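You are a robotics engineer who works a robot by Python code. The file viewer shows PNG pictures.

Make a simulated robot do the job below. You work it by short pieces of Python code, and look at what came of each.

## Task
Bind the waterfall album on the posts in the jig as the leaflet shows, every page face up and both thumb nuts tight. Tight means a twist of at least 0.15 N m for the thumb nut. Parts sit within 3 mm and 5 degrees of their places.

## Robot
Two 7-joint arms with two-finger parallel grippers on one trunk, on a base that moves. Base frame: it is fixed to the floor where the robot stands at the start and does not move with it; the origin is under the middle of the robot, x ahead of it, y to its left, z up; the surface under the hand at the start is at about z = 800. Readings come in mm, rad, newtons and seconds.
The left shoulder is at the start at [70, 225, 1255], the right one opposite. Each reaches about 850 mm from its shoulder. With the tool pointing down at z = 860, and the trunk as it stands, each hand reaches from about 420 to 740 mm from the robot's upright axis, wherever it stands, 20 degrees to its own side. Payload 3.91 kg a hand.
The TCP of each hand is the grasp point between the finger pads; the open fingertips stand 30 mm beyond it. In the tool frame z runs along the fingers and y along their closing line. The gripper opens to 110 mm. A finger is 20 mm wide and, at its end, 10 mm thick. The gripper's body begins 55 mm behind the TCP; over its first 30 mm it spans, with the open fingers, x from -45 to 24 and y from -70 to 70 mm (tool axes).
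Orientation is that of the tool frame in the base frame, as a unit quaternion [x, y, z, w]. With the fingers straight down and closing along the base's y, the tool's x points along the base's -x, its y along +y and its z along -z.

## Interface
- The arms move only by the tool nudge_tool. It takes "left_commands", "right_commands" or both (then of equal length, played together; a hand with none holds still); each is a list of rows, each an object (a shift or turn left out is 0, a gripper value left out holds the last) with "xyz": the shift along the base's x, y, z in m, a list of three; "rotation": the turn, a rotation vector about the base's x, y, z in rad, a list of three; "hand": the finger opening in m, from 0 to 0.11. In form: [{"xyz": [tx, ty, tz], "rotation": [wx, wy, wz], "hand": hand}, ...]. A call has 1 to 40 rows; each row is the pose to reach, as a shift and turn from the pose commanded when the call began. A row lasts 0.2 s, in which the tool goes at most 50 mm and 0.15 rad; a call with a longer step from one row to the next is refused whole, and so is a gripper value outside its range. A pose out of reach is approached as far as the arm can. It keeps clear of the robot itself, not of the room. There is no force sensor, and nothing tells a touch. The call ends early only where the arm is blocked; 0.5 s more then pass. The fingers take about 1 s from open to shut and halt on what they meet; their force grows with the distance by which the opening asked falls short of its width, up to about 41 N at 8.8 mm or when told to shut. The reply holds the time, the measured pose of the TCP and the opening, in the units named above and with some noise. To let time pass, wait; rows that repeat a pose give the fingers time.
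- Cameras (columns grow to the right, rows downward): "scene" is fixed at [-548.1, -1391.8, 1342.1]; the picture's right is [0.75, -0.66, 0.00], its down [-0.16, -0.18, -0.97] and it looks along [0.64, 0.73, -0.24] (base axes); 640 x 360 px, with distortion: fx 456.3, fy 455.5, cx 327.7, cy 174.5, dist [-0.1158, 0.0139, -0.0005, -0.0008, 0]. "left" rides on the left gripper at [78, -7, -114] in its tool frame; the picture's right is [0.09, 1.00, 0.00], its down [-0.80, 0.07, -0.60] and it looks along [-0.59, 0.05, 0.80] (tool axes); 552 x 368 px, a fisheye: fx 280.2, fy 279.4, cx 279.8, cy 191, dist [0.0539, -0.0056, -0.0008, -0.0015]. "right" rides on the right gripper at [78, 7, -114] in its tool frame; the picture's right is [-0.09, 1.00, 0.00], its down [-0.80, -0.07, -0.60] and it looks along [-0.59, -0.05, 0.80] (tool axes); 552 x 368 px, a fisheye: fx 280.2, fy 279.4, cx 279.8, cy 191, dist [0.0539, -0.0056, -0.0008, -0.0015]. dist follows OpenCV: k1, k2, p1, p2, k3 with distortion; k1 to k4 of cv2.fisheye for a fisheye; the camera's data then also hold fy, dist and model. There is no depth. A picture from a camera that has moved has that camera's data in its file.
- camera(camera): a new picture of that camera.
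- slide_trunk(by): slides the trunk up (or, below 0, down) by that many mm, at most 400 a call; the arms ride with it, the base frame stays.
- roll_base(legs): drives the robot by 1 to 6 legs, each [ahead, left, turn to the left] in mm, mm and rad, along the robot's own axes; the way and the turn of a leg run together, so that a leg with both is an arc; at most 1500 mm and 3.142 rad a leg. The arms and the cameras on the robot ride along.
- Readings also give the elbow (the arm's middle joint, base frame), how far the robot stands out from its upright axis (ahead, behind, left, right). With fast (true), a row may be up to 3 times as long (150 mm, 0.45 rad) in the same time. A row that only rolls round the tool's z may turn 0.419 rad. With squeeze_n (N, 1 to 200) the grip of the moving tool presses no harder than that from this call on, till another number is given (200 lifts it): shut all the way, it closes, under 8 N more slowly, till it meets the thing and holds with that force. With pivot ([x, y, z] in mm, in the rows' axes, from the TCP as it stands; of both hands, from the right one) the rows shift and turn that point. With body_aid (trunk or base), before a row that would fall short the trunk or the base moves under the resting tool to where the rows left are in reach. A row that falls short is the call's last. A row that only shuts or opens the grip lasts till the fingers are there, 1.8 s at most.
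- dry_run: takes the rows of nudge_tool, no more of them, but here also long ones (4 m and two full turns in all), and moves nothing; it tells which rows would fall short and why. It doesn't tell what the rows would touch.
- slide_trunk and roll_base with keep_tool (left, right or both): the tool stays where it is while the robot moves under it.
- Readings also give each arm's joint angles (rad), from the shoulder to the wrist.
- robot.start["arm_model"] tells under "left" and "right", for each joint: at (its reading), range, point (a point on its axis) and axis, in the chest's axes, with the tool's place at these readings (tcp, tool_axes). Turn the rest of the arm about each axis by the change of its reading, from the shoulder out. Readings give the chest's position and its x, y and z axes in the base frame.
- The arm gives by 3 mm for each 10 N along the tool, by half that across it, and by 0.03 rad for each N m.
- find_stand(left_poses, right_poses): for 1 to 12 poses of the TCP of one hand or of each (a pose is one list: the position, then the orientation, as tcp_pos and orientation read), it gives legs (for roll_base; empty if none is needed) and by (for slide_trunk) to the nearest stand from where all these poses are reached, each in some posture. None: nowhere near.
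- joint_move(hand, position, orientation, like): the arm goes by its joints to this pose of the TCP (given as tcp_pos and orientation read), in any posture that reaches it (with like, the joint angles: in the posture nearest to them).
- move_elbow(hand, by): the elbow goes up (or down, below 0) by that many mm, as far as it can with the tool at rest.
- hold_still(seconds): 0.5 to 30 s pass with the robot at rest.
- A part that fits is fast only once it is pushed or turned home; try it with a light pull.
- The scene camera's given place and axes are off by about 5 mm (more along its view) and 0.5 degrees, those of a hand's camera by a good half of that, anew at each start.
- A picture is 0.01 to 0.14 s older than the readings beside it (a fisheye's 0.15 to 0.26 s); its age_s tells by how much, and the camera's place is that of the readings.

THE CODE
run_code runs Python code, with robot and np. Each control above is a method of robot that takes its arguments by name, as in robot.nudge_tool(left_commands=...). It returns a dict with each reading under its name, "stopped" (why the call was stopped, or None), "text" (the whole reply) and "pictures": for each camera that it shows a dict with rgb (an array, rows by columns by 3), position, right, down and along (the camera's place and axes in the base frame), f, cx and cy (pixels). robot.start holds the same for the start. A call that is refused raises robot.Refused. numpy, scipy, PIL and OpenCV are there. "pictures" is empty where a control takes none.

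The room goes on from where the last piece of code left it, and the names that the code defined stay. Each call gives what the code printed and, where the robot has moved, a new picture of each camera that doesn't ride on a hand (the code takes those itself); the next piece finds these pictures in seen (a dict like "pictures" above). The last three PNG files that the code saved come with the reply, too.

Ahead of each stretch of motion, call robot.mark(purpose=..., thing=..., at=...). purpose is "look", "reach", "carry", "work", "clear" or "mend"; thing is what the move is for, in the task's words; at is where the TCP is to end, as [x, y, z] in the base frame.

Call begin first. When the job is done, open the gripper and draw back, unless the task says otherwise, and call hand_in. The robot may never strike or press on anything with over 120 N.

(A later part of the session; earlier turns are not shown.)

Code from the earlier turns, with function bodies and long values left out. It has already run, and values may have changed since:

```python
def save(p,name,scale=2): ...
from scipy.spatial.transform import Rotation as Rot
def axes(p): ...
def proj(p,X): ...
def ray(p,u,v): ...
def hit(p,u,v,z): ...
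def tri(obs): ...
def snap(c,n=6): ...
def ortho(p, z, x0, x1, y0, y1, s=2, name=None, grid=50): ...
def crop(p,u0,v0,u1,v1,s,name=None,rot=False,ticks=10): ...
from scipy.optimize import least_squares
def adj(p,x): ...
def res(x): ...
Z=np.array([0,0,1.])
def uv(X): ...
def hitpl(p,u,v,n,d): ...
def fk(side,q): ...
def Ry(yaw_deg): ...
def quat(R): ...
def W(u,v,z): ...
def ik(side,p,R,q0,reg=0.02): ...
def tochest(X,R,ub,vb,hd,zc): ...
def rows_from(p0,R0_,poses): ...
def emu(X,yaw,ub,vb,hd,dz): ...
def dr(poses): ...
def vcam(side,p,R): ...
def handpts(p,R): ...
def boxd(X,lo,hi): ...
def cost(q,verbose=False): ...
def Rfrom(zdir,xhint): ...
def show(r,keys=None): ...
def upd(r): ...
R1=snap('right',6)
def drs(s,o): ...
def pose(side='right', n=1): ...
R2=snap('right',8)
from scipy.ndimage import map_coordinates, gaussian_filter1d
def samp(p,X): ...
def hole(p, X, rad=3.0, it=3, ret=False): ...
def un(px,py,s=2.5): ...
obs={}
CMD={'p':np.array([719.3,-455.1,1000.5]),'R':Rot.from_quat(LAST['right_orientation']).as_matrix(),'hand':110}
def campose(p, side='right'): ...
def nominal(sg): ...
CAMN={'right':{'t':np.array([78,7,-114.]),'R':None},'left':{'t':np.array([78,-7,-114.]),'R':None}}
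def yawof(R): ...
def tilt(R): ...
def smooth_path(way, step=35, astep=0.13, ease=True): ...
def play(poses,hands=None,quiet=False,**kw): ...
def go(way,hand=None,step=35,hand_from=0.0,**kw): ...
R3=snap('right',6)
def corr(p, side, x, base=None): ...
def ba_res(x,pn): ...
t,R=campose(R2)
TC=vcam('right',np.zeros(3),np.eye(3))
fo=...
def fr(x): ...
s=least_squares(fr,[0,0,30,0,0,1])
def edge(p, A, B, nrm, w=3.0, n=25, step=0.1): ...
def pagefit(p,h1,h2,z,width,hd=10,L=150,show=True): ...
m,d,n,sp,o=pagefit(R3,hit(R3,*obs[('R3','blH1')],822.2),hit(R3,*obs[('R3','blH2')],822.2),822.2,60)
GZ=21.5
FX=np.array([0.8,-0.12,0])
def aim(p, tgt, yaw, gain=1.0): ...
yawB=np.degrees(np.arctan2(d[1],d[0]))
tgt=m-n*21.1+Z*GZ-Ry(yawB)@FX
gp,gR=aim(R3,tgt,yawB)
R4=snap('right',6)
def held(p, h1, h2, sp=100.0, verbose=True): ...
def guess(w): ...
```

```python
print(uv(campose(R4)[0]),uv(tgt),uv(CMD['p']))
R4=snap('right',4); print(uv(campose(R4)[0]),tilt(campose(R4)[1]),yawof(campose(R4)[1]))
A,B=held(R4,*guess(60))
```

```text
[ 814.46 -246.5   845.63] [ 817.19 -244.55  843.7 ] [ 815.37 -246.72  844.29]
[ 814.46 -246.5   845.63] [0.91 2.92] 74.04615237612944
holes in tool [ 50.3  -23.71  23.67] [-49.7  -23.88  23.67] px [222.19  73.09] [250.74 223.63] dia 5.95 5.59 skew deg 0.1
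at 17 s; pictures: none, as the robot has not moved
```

```python
def center_delta(A,B,w,gz=None):
    mid=(A+B)/2; want=np.array([FX[0],FX[1]-(w/2-9),GZ if gz is None else gz]); return CMD['R']@(mid-want)
dl=center_delta(A,B,60.2); print(uv(dl))
r=play([(CMD['p']+dl,CMD['R'])]*2,hands=[None,0],squeeze_n=12)
R5=snap('right',4); A,B=held(R5,*guess(60)); print(uv(campose(R5)[0]))
crop(R5,120,0,440,260,4,'a.png',ticks=20)
```

```text
[ 2.58  0.48 -2.17]
t 18.7 tcp uv [ 817.74 -244.32  844.3 ] err [-0.2   1.93  2.17] yaw 74.31 tilt [1. 4.] open 59.7 q [ 1.36  0.87 -1.92  1.12 -1.05  0.09  0.58] chest 1299.1
holes in tool [ 50.38 -21.04  22.19] [-49.62 -21.31  22.19] px [226.97  72.9 ] [254.32 224.83] dia 5.96 5.44 skew deg 0.16
[ 818.   -246.27  844.95]
at 19 s; pictures: scene, a.png
```

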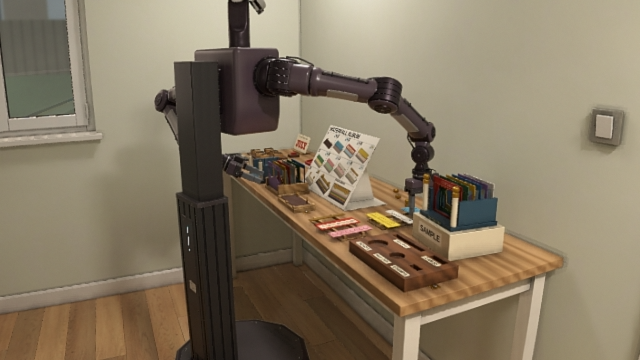

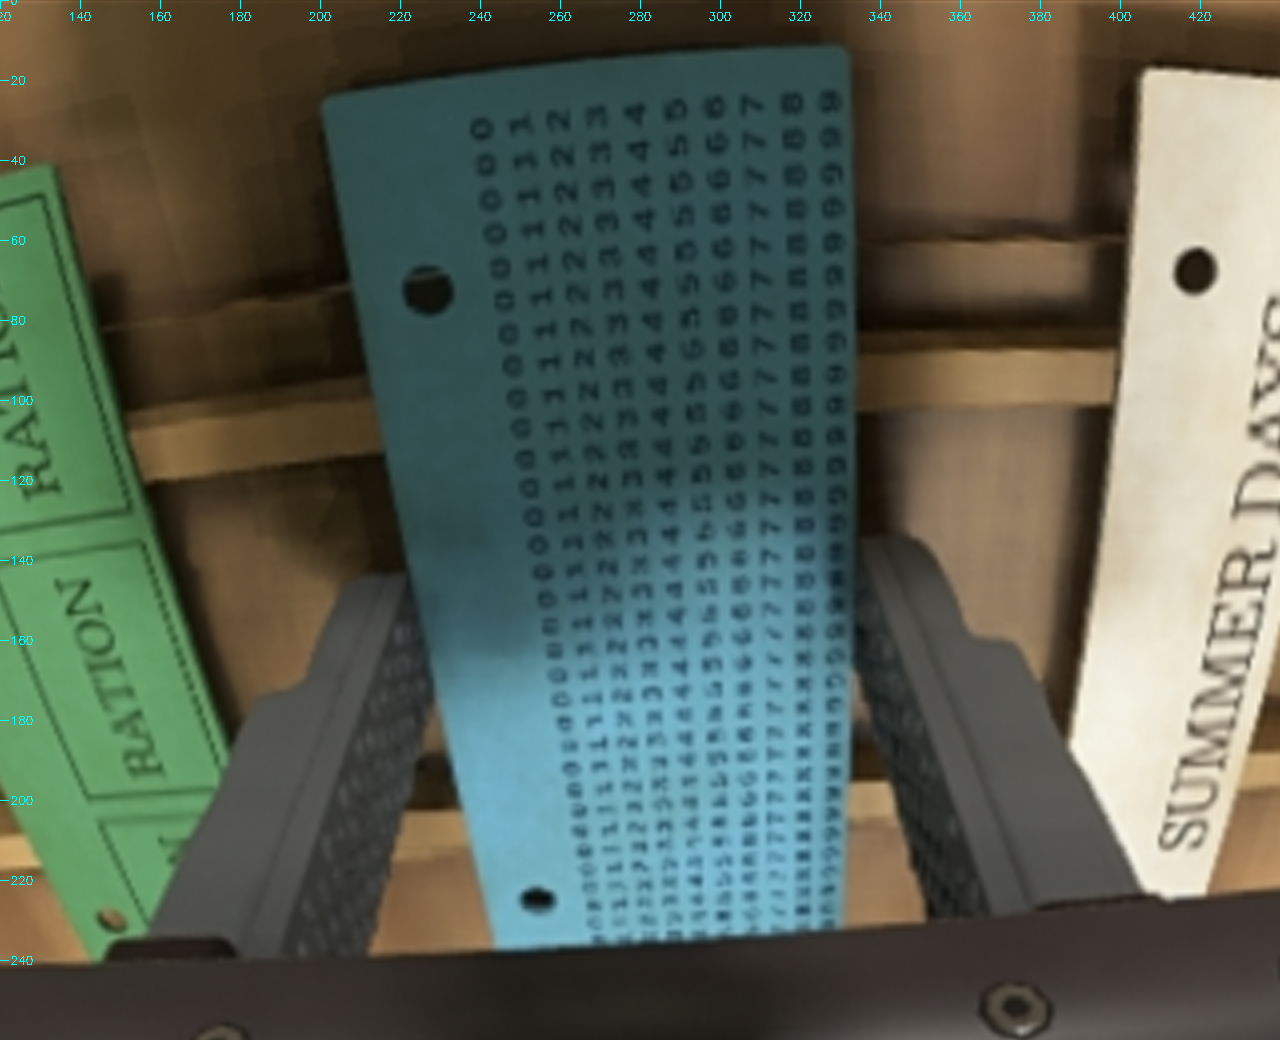

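```python
def rounded(way,rad=40,n=5):
    # round the corners of a polyline of (p,R)
    out=[way[0]]
    for i in range(1,len(way)-1):
        a,b,c=way[i-1],way[i],way[i+1]; la=np.linalg.norm(a[0]-b[0]); lc=np.linalg.norm(c[0]-b[0])
        fa=min(rad/la,0.5); fc=min(rad/lc,0.5)
        ra=Rot.from_matrix(a[1]@b[1].T).as_rotvec()*fa; rc=Rot.from_matrix(c[1]@b[1].T).as_rotvec()*fc
        for t in np.linspace(0,1,n):
            out.append((b[0]+(1-t)**2*fa*(a[0]-b[0])+t*t*fc*(c[0]-b[0]),Rot.from_rotvec((1-t)**2*ra+t*t*rc).as_matrix()@b[1]))
    return out+[way[-1]]
def flow(way,rad=50,**kw): return go(rounded([(CMD['p'],CMD['R'])]+way,rad)[1:],**kw)
RJ=Ry(74.6)
hov=W(495-21-25,89,890)
robot.mark(purpose='carry',thing='blue page',at=W(474,89,852).tolist())
c0=uv(CMD['p'])
r=flow([(W(c0[0],c0[1],905),CMD['R']),(W(530,-190,915),RJ),(W(455,30,905),RJ),(hov,RJ)],step=42)
R6=snap('right',6); L6=snap('left',6); A,B=held(R6,*guess(60)); print(uv(campose(R6)[0]),tilt(campose(R6)[1]),yawof(campose(R6)[1]))
crop(R6,120,0,440,260,4,'a.png',ticks=20); crop(L6,180,10,380,160,6,'b.png',rot=True)
```

```text
t 23.6 tcp uv [449.08  89.05 893.2 ] err [0.08 0.05 3.2 ] yaw 74.63 tilt [-3.  2.] open 59.7 q [ 1.45  0.07 -2.    1.99 -1.2  -0.29  2.16] chest 1300.1
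holes in tool [ 50.68 -20.88  21.6 ] [-49.32 -21.24  21.6 ] px [226.98  72.53] [254.31 225.11] dia 6.02 6.17 skew deg 0.2
[449.27  89.67 891.73] [-3.33  0.7 ] 74.64888461505325
at 24 s; pictures: scene, a.png, b.png
```

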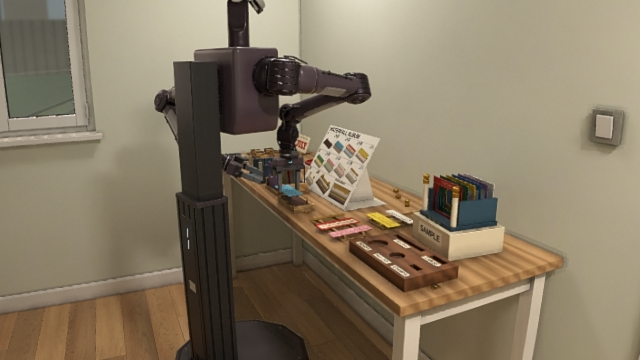

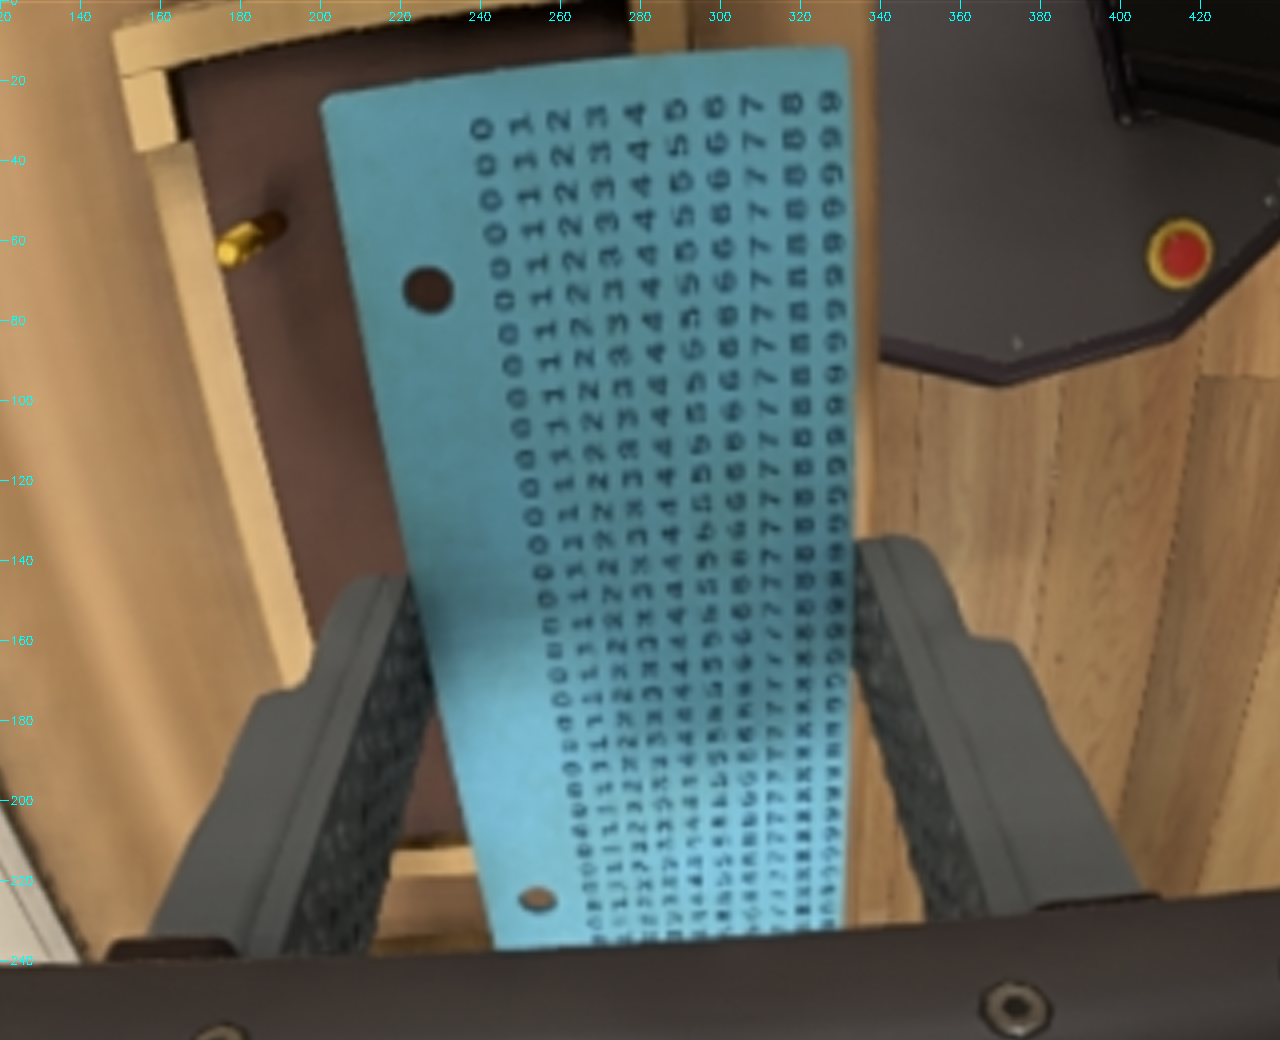

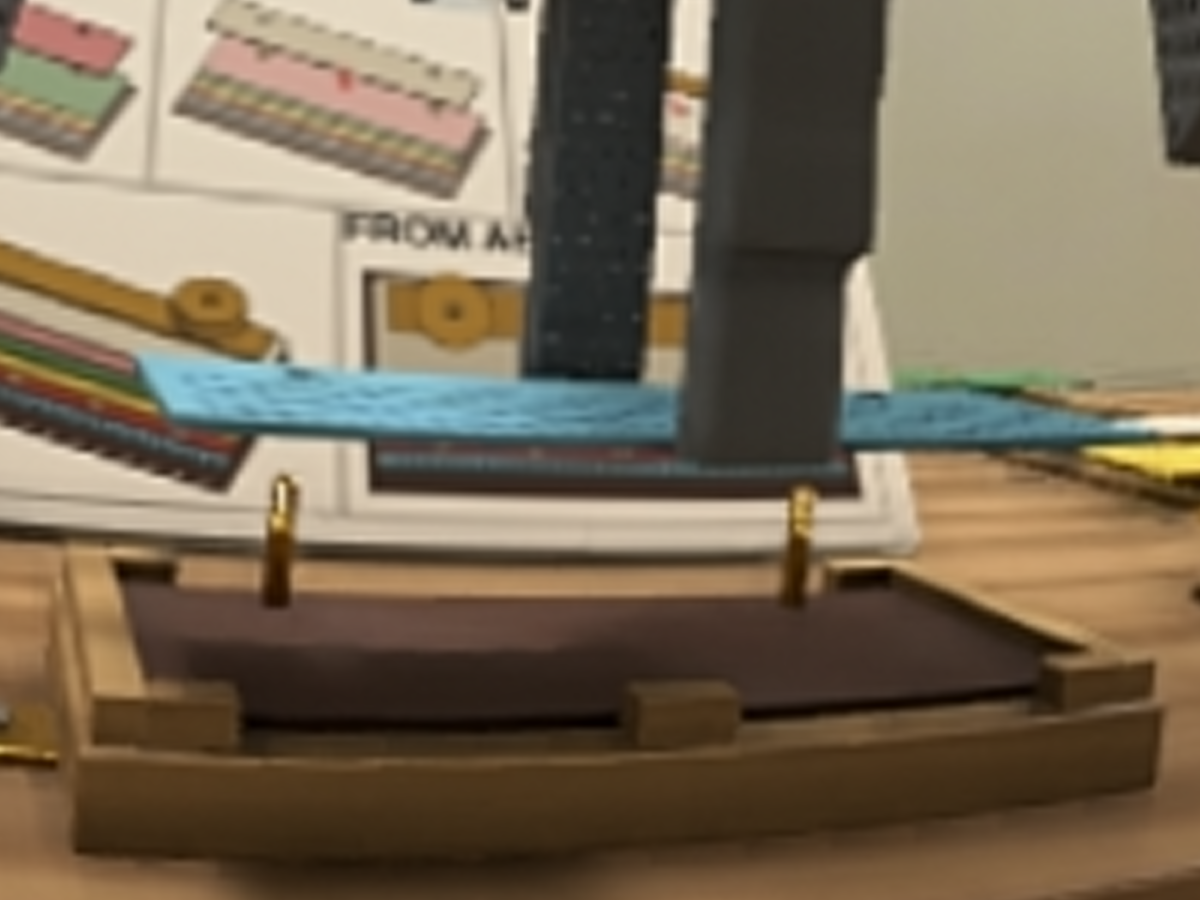

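```python
crop(R6,140,0,220,80,14,'a.png',ticks=5)
crop(L6,280,40,380,120,14,'b.png',ticks=5)
crop(L6,180,35,285,120,14,'c.png',ticks=5)
```

```text
at 24 s; pictures: a.png, b.png, c.png
```

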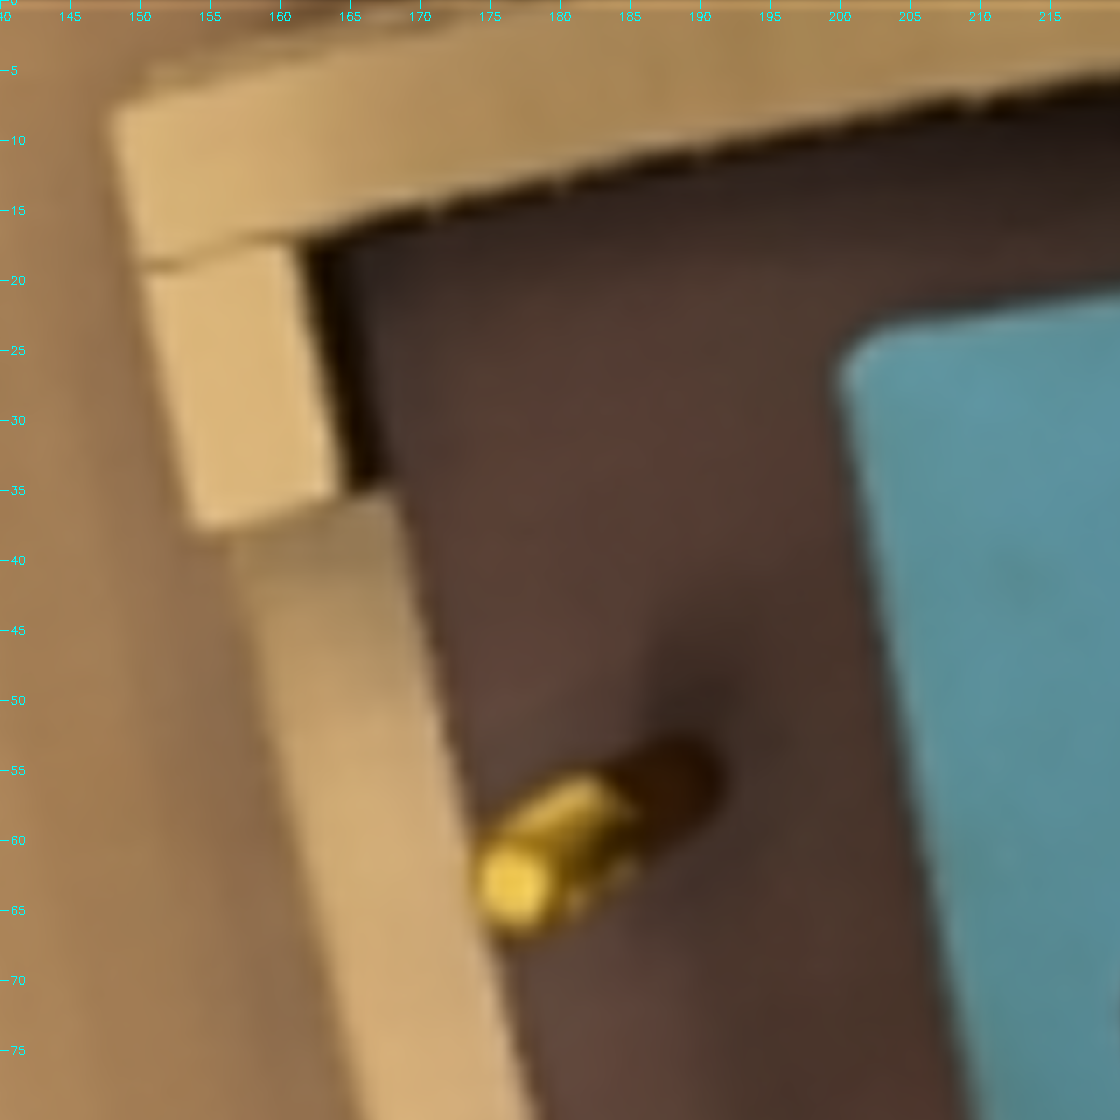

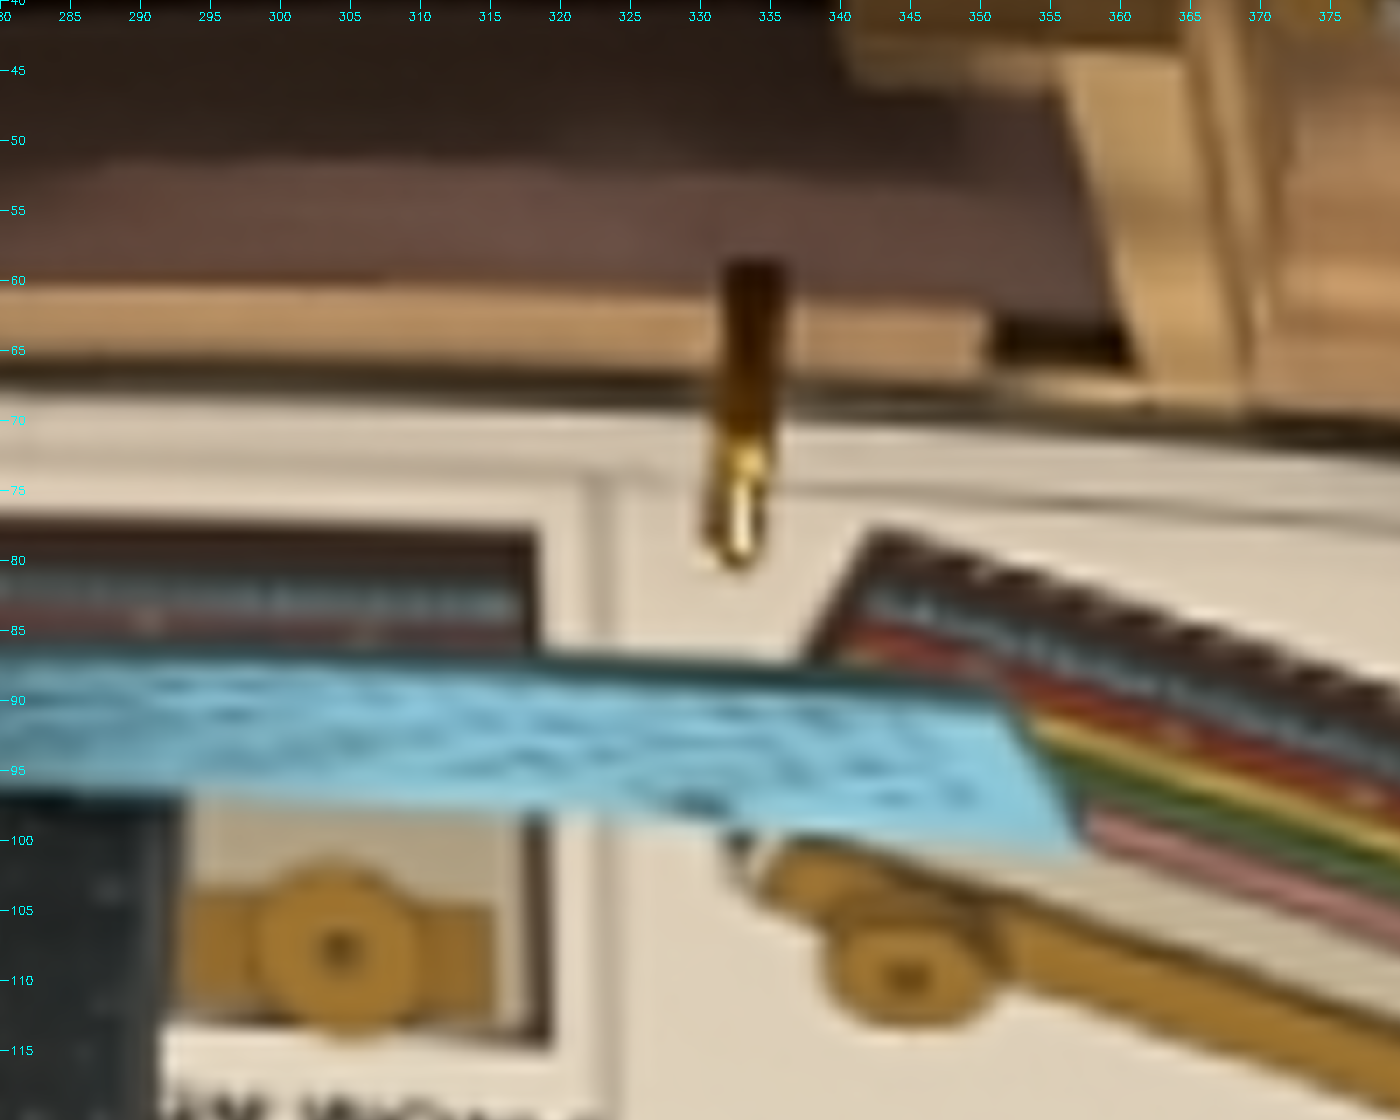

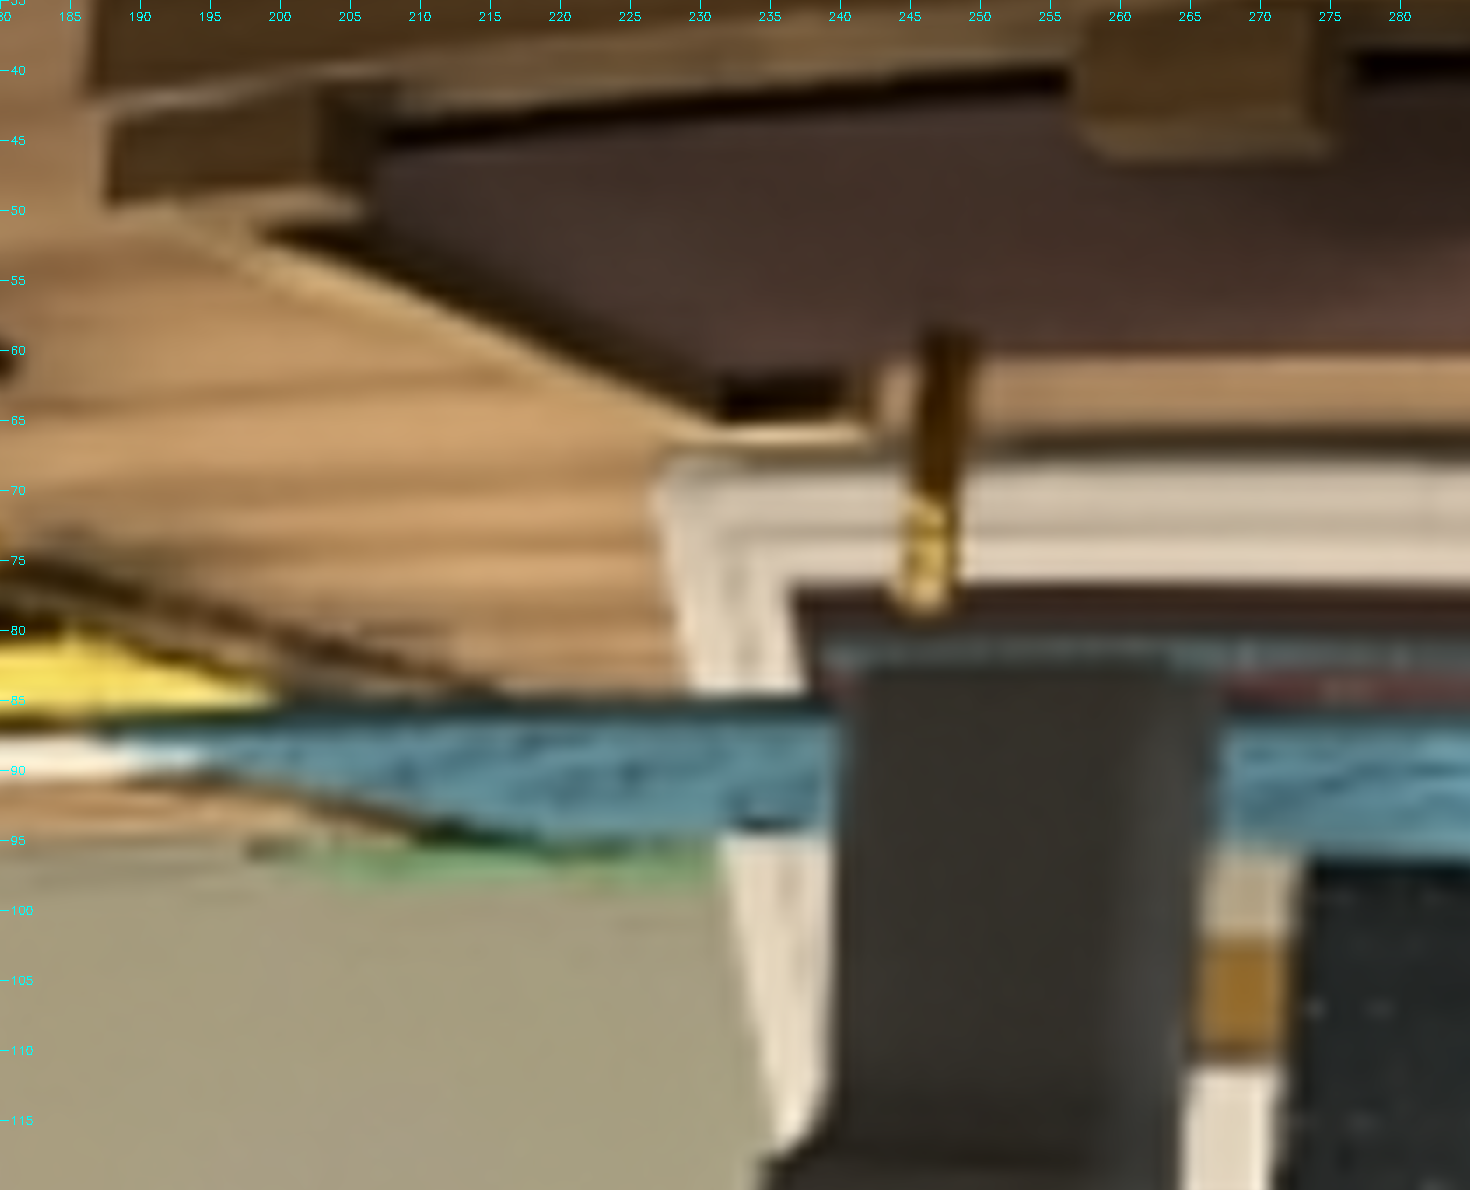

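```python
t6,Rw6=campose(R6); TW=lambda X: t6+Rw6@np.array(X,float)
ex=(A-B)/100; ey=np.cross([0,0,1.],ex); mid=(A+B)/2
pg=lambda a,b,c=0: TW(mid+a*ex+b*ey+np.array([0,0,c]))
Lob=[(pg(-50,0),(330.2,97.4)),(pg(50,0),(234.8,93.8)),(pg(-75,-9),(357.3,101.0)),(pg(-75,51.2),(351.8,90.4)),(pg(75,51.2),(185.3,87.2))]
def f(x):
    c=adj(L6,x[:6]); P1=x[6:9]; d=np.array([np.cos(x[9]),np.sin(x[9]),0]); P2=P1+100*d; h=x[10]; K=x[11:14]; K2=x[14:16]
    r=[proj(c,X)-q for X,q in Lob]
    r+=[proj(c,P1)-(245.8,78.3),proj(c,P1-h*Z)-(247.8,59.3),proj(c,P2)-(332.5,80.2),proj(c,P2-h*Z)-(333.9,59.0),proj(c,K)-(231.3,65.3)]
    r+=[proj(R6,P1)-(176.7,63.3),proj(R6,P1-h*Z)-(188.3,55.7),proj(R6,K)-(161.3,17.0)]
    return np.r_[np.concatenate(r)/0.25,x[:3]/0.005,x[3:6]/3,(x[9]-yawJ)/0.002,K2]
# yaw of the cover's back edge
zc=822.
Ea=hit(R6,169.5,40,zc); Eb=hit(R6,198,155,zc); dd=(Eb-Ea)/np.linalg.norm(Eb-Ea)
pts_,g,_=edge(R6,Ea+dd*22,Eb,np.cross(dd,Z),w=2,n=40); co=np.polyfit((pts_-Ea)@dd,g,1); yawJ=np.arctan2(dd[1],dd[0])-co[0]; print('cover edge yaw',np.degrees(yawJ),np.std(g-np.polyval(co,(pts_-Ea)@dd)))
s=least_squares(f,np.r_[np.zeros(6),W(495,39,845),yawJ,22,W(505,10,828),0,0]); x=s.x
print(s.fun.round(1)); print('left adj',x[:3]*1000,x[3:6]); P1=x[6:9]; dJ=np.array([np.cos(x[9]),np.sin(x[9]),0]); P2=P1+100*dJ
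print('P1',uv(P1),'P2',uv(P2),'h',x[10],'K',uv(x[11:14]),'yaw',np.degrees(x[9])); LC=adj(L6,x[:6])
print('holes',uv(TW(A)),uv(TW(B)))
Jm=np.linalg.inv(s.jac.T@s.jac); print('sd',np.sqrt(np.diag(Jm))[6:11])
# finger tip and page thickness, centre block
nT=Rw6[:,1]
for nm,q,y in [('tip outer',(252,81.9),30+11.5),('page under',(225,84.8),30),('page top',(225,86.6),30)]:
    X=hitpl(LC,*q,nT,(t6+nT*y)@nT); print(nm,Rw6.T@(X-t6))
print('block top',[uv(hit(LC,*q,x[13])) for q in [(257,43.8),(273.3,43.5),(275,46),(259,46.3)]])
print('cover front',uv(hit(LC,240,42.3,P1[2]-x[10])))
```

```text
cover edge yaw 74.48082171895456 0.10043070940763135
[-0.3  0.4  0.4 -0.2  1.5 -0.2 -0.9 -0.1 -0.2  0.3  1.1  0.1 -0.1 -0.8 -1.1  0.4  0.1  0.4 -0.5 -0.1  0.1 -1.   0.   1.2 -0.1  0.2  0.3 -0.5  0.6  0.3 -2.5
  1.8  0.   0.   0. ]
left adj [ 1.66 -2.61  2.84] [ 0.85 -7.46  5.28]
P1 [502.69  33.61 847.3 ] P2 [502.89 133.61 847.3 ] h 23.149169379480604 K [513.82   5.39 828.08] yaw 74.48244015296616
holes [470.13  39.02 870.03] [470.4  139.02 870.1 ]
sd [0.15 0.1  0.29 0.   0.26]
tip outer [ 0.69 41.5  23.11]
page under [32.11 30.   22.84]
page top [31.97 30.   21.26]
block top [array([436.7 ,  76.07, 828.08]), array([437.92,  91.24, 828.08]), array([445.33,  89.99, 828.08]), array([444.34,  74.6 , 828.08])]
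cover front [440.74  56.32 824.16]
at 24 s; pictures: none, as the robot has not moved
```

```python
dl=(P1+P2)/2-(TW(A)+TW(B))/2; print(uv(dl))
gp=CMD['p']+dl+Z*(1.5+3.0)
r=flow([(gp+Z*12,CMD['R']),(gp,CMD['R'])],rad=12,step=16)
R7=snap('right',6); L7=snap('left',6); print(uv(campose(R7)[0]),tilt(campose(R7)[1]),yawof(campose(R7)[1]))
crop(R7,180,0,270,100,11,'a.png',ticks=5); crop(L7,225,50,365,105,11,'b.png',ticks=5); crop(R7,120,0,440,260,4,'c.png',ticks=20)
```

```text
[ 32.53  -5.41 -22.76]
t 24.8 tcp uv [480.08  84.94 873.4 ] err [-1.45  1.35  1.66] yaw 74.63 tilt [-5.  4.] open 59.7 q [ 1.44  0.14 -2.04  1.93 -1.15 -0.29  2.02] chest 1300.1
[480.1   84.08 872.85] [-2.88  2.13] 74.61320262805955
at 25 s; pictures: scene, a.png, b.png, c.png
```

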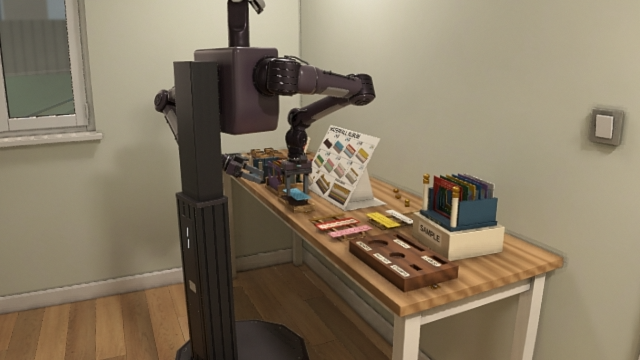

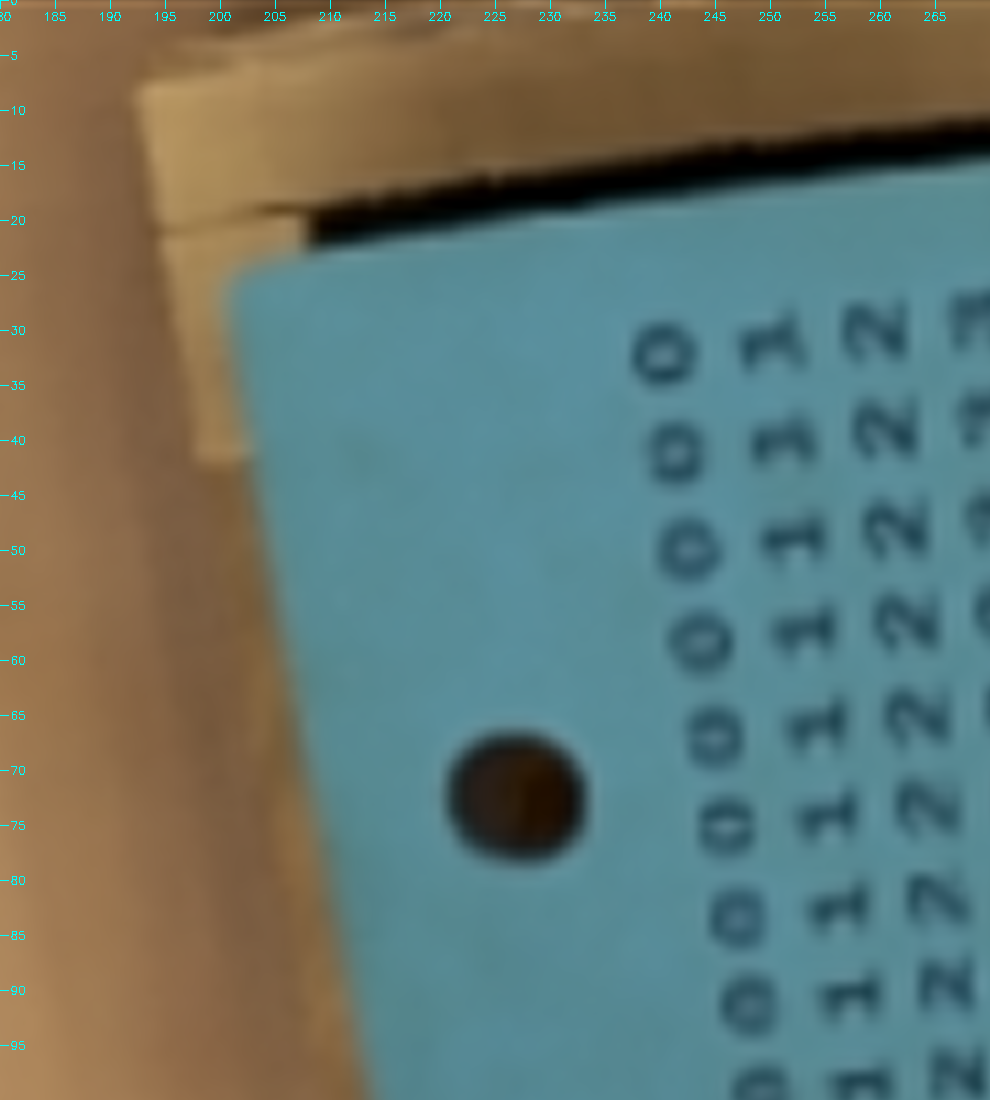

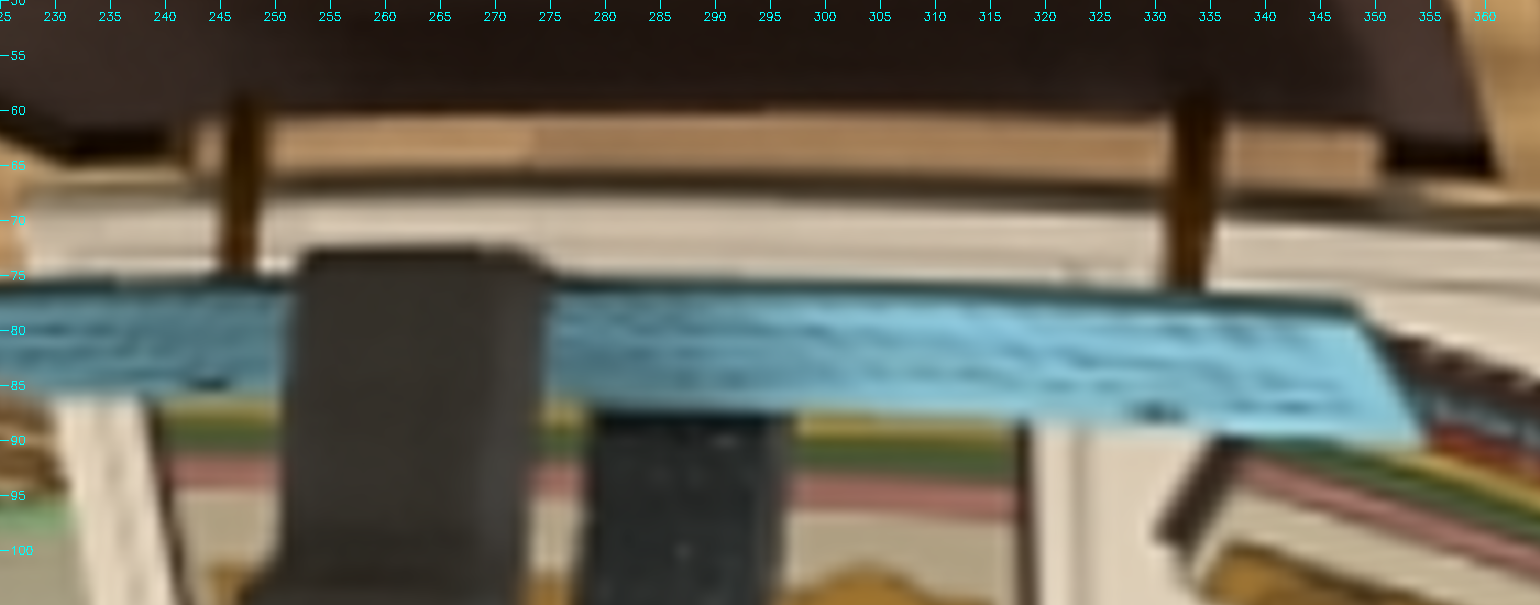

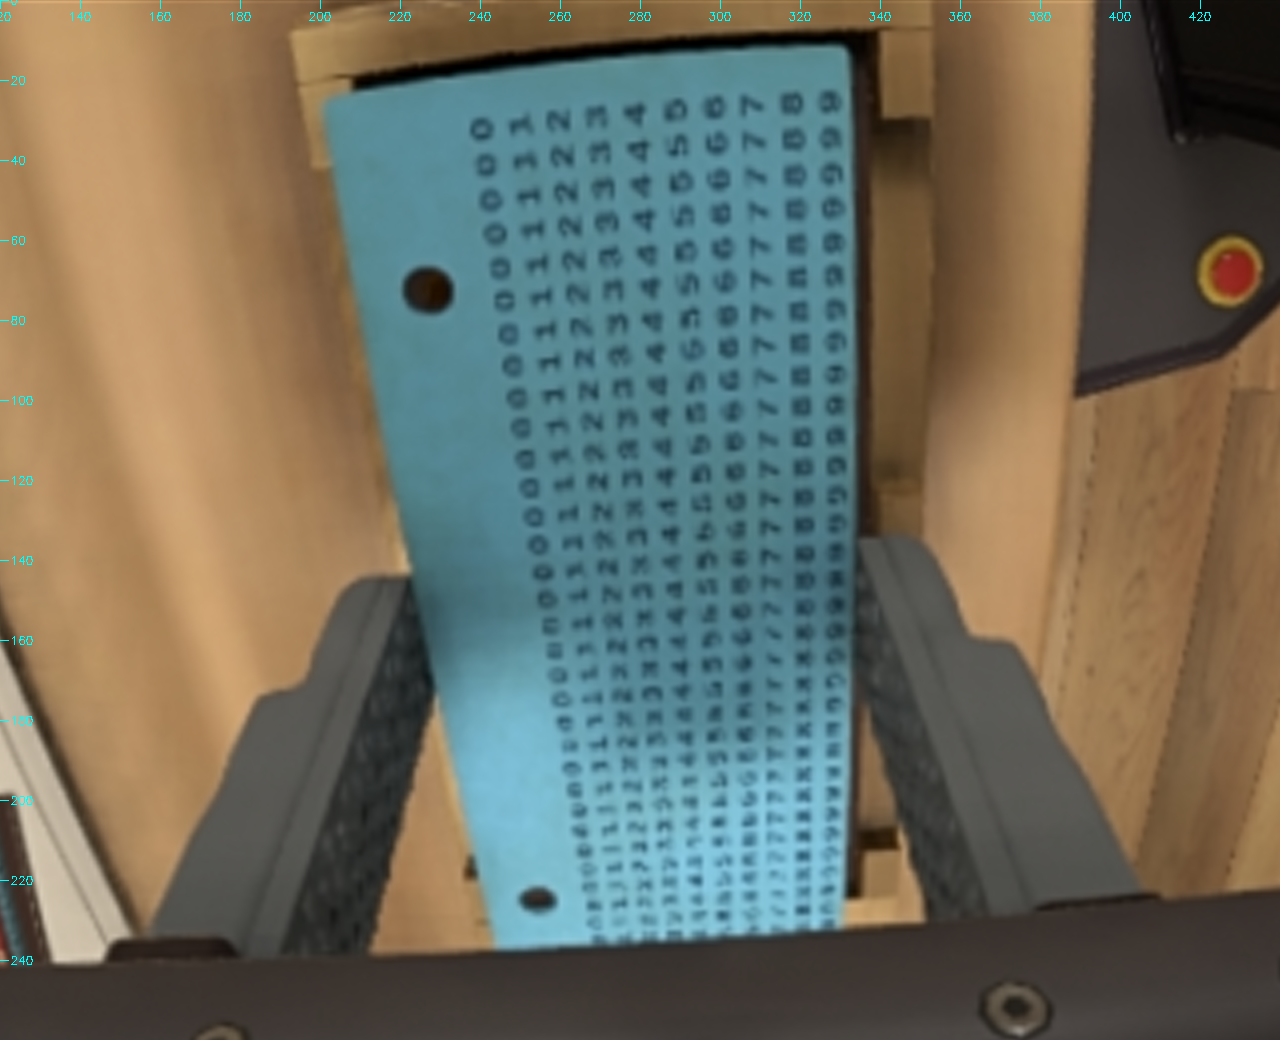

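```python
K=x[11:14].copy(); zF=K[2]; zCov=P1[2]-x[10]
JO=P1.copy(); JN=np.cross(dJ,Z)   # jig frame: a along JN (back), b along dJ (left)
def J(a,b,z): return np.array([JO[0],JO[1],0])+a*JN+b*dJ+z*Z
def toJ(X): return np.array([(X-JO)@JN,(X-JO)@dJ,X[2]])
for p,qs in ((R6,[(161.3,17.0),(147.8,7.8),(153.8,38.2),(164.7,35.5)]),(R7,[(207.7,19.3),(192.2,7.8),(198,42.3),(340,6.8),(340.5,29.5),(353,29.3)])):
    print([toJ(hit(p,*q,zF)).round(2).tolist() for q in qs])
def jedge(p,a0,b0,a1,b1,z,w=2.5,n=15):
    nr=JN if a0==a1 else dJ
    pts_,g,G=edge(p,J(a0,b0,z),J(a1,b1,z),nr,w=w,n=n); return np.median(g)+(a0 if a0==a1 else b0),np.std(g),np.median(G)
for p in (R6,R7):
    print('back outer',jedge(p,18,-33,18,-18,zF),'inner end',jedge(p,5,-28,-5,-28,zF),jedge(p,-30,-28,-50,-28,zF))
t7,Rw7=campose(R7); print('holes by camera pose',toJ(t7+Rw7@A),toJ(t7+Rw7@B))
q=dict(R7); q['rgb']=np.clip((R7['rgb']-5)*5,0,255); crop(q,215,60,240,85,36,'a.png',ticks=5)
print(proj(R7,P1))
```

```text
[[11.16, -28.22, 828.08], [18.79, -36.0, 828.08], [18.99, -16.15, 828.08], [11.37, -16.29, 828.08]]
[[8.8, -26.66, 828.08], [16.17, -34.4, 828.08], [16.27, -14.99, 828.08], [-61.14, -26.98, 828.08], [-61.1, -14.61, 828.08], [-67.99, -14.64, 828.08]]
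back outer (np.float64(18.900000000000002), np.float64(0.08055363982396388), np.float64(9.653492845877553)) inner end (np.float64(-28.4), np.float64(0.06992058987801017), np.float64(15.976832762766481)) (np.float64(-28.4), np.float64(0.18618986725025272), np.float64(16.563129108441927))
back outer (np.float64(16.1), np.float64(0.07180219742846013), np.float64(7.049413880515187)) inner end (np.float64(-26.9), np.float64(0.09092121131323913), np.float64(13.668757728322754)) (np.float64(-26.799999999999997), np.float64(0.040000000000000036), np.float64(15.557053900192992))
holes by camera pose [ -1.75  -0.16 851.08] [ -1.63  99.84 851.29]
[224.84  71.61]
at 25 s; pictures: a.png
```

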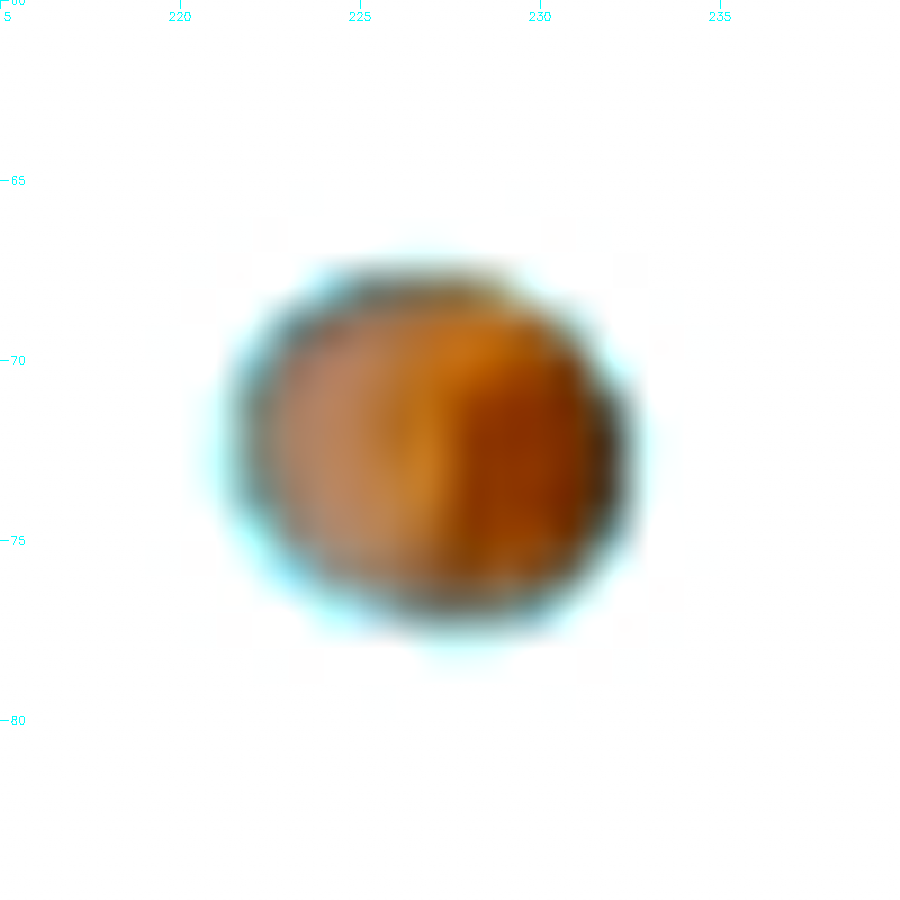

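```python
def jfit(p,edges,z0=None,verbose=True,w=3.5,tiltsd=0.003):
    # fit the camera (picture p) to straight edges given in the jig frame; returns the corrected camera
    c=dict(p); xx=np.zeros(6)
    for it,ww in enumerate((w,1.5,1.0)):
        M=[]
        for (a0,b0,a1,b1,z) in edges:
            nr=JN if a0==a1 else dJ; n=max(5,int(np.hypot(a1-a0,b1-b0)/1.5))
            pts_,g,G=edge(c,J(a0,b0,z),J(a1,b1,z),nr,w=ww,n=n)
            ok=(np.abs(g-np.median(g))<0.6)&(G>0.4*np.median(G))
            for X in pts_[ok]: M.append((proj(c,X),z,nr,J(a0,b0,z)@nr))
        D=np.array([axes(p)@ray(p,*m[0]) for m in M]); zz=np.array([m[1] for m in M]); NN=np.array([m[2] for m in M]); dd=np.array([m[3] for m in M])
        def f(x):
            q=adj(p,x); r=D@axes(q); X=q['position']+r*((zz-q['position'][2])/r[:,2])[:,None]
            return np.r_[((X*NN).sum(1)-dd)/0.3,x[:2]/tiltsd,x[2]/0.01,x[3:]/2]
        s=least_squares(f,xx,loss='soft_l1'); xx=s.x; c=adj(p,xx)
    if verbose: print('jfit n',len(M),'rms',round(np.sqrt(np.mean(s.fun[:-6]**2))*.3,3),'adj',xx[:3]*1000,xx[3:])
    return c
E0=[(18.9,-34,18.9,-18,zF),(8,-28.4,-55,-28.4,zF),(17,-36.1,-30,-36.1,zF)]
print('R6 outer end',jedge(R6,17,-36,5,-36,zF),'R7',jedge(R7,14,-34.5,2,-34.5,zF),jedge(R7,-58,-34.5,-66,-34.5,zF))
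print('R6 front inner',jedge(R6,-58.4,-33,-58.4,-29.5,zF),hit(R6,278,5,zF)[:2],toJ(hit(R6,278,7,zF)),toJ(hit(R6,292,7,zF)),'R7 front',jedge(R7,-61,-26,-61,-16,zF),jedge(R7,-68,-33,-68,-16,zF))
r=play([(CMD['p']-0.95*JN+1.66*dJ-1.2*Z,CMD['R'])])
R8=snap('right',6); L8=snap('left',6)
print('back outer',jedge(R8,18,-33,18,-18,zF),'inner end',jedge(R8,-10,-28,-50,-28,zF),'front',jedge(R8,-66,-33,-66,-16,zF))
t8,Rw8=campose(R8); print('holes by camera pose',toJ(t8+Rw8@A),toJ(t8+Rw8@B))
q=dict(R8); q['rgb']=np.clip((R8['rgb']-5)*4,0,255); crop(q,215,60,240,85,24,'a.png',ticks=5); crop(L8,225,50,365,105,11,'b.png',ticks=5)
```

```text
R6 outer end (np.float64(-37.3), np.float64(0.7854227453345684), np.float64(6.850242352536451)) R7 (np.float64(-35.9), np.float64(0.675080242144098), np.float64(8.216331388827125)) (np.float64(-36.3), np.float64(1.4714467559363331), np.float64(0.014055215409847803))
R6 front inner (np.float64(-59.9), np.float64(0.09521904571390476), np.float64(11.701670671842317)) [ 429.58 -108.51] [-59.56 -23.08 828.08] [-67.64 -22.45 828.08] R7 front (np.float64(-61.0), np.float64(0.10873004286866736), np.float64(12.23604163415203)) (np.float64(-68.1), np.float64(0.09797958971132723), np.float64(4.765502518225433))
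t 25.2 tcp uv [481.32  85.7  873.2 ] err [0.74 0.45 2.66] yaw 74.63 tilt [-5.  4.] open 59.7 q [ 1.44  0.13 -2.04  1.92 -1.15 -0.29  2.02] chest 1300.1
back outer (np.float64(17.1), np.float64(0.15347819244295133), np.float64(6.811675686196624)) inner end (np.float64(-25.699999999999996), np.float64(0.04988876515698571), np.float64(3.984955964643557)) front (np.float64(-68.3), np.float64(0.051639777949432274), np.float64(2.453268369943844))
holes by camera pose [ -2.21   2.07 850.99] [ -1.98 102.07 851.09]
at 25 s; pictures: scene, a.png, b.png
```

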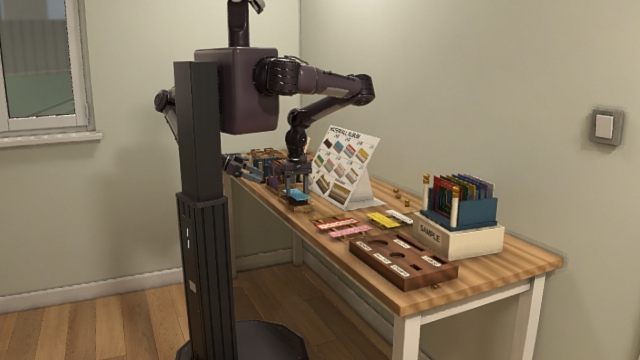

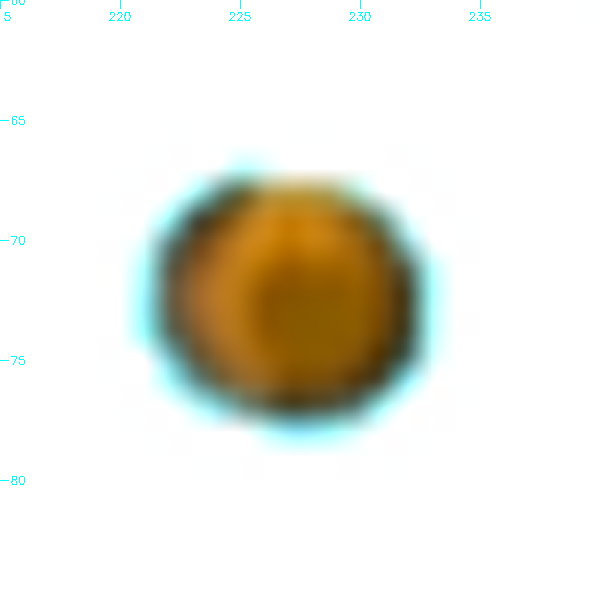

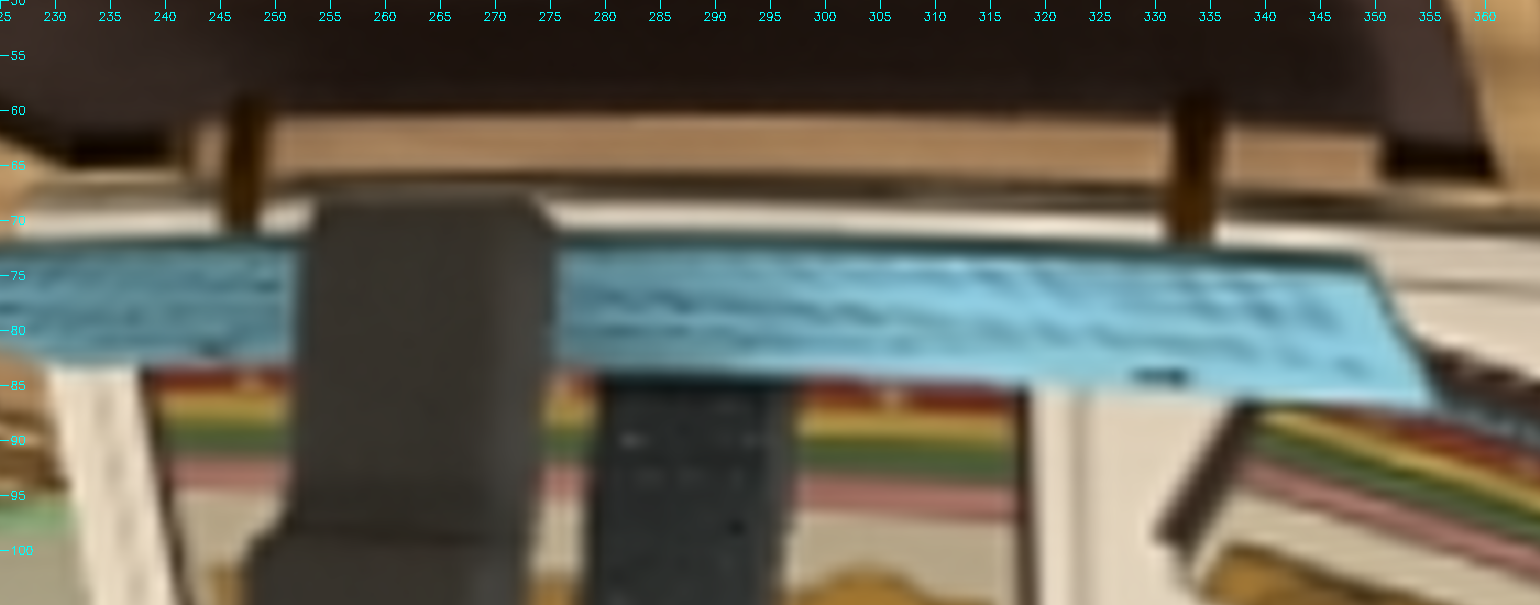

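```python
def settle():
    r=upd(robot.hold_still(seconds=0.5)); return r
r=settle(); print(uv(np.array(r['right_tcp_pos'])),uv(CMD['p']))
R8=snap('right',6); L8=snap('left',6); print(R8['age_s'],L8['age_s'])
print('back outer',jedge(R8,18,-33,18,-18,zF),'inner end',jedge(R8,-10,-28,-50,-28,zF),'front',jedge(R8,-67,-33,-67,-16,zF))
t8,Rw8=campose(R8); print('holes by camera pose',toJ(t8+Rw8@A),toJ(t8+Rw8@B))
q=dict(R8); q['rgb']=np.clip((R8['rgb']-5)*3,0,255); crop(q,215,60,240,85,24,'a.png',ticks=5); crop(L8,225,50,365,105,11,'b.png',ticks=5); crop(R8,180,0,380,100,7,'c.png',ticks=10)
```

```text
[481.13  85.64 873.3 ] [480.58  85.25 870.54]
0.196 0.226
back outer (np.float64(17.1), np.float64(0.09521904571390476), np.float64(7.179148075153068)) inner end (np.float64(-26.4), np.float64(0.09092121131323909), np.float64(13.494887554641211)) front (np.float64(-68.8), np.float64(0.08537498983243806), np.float64(4.759810048159108))
holes by camera pose [ -2.3    2.   851.09] [ -2.13 102.   851.22]
at 26 s; pictures: scene, a.png, b.png, c.png
```

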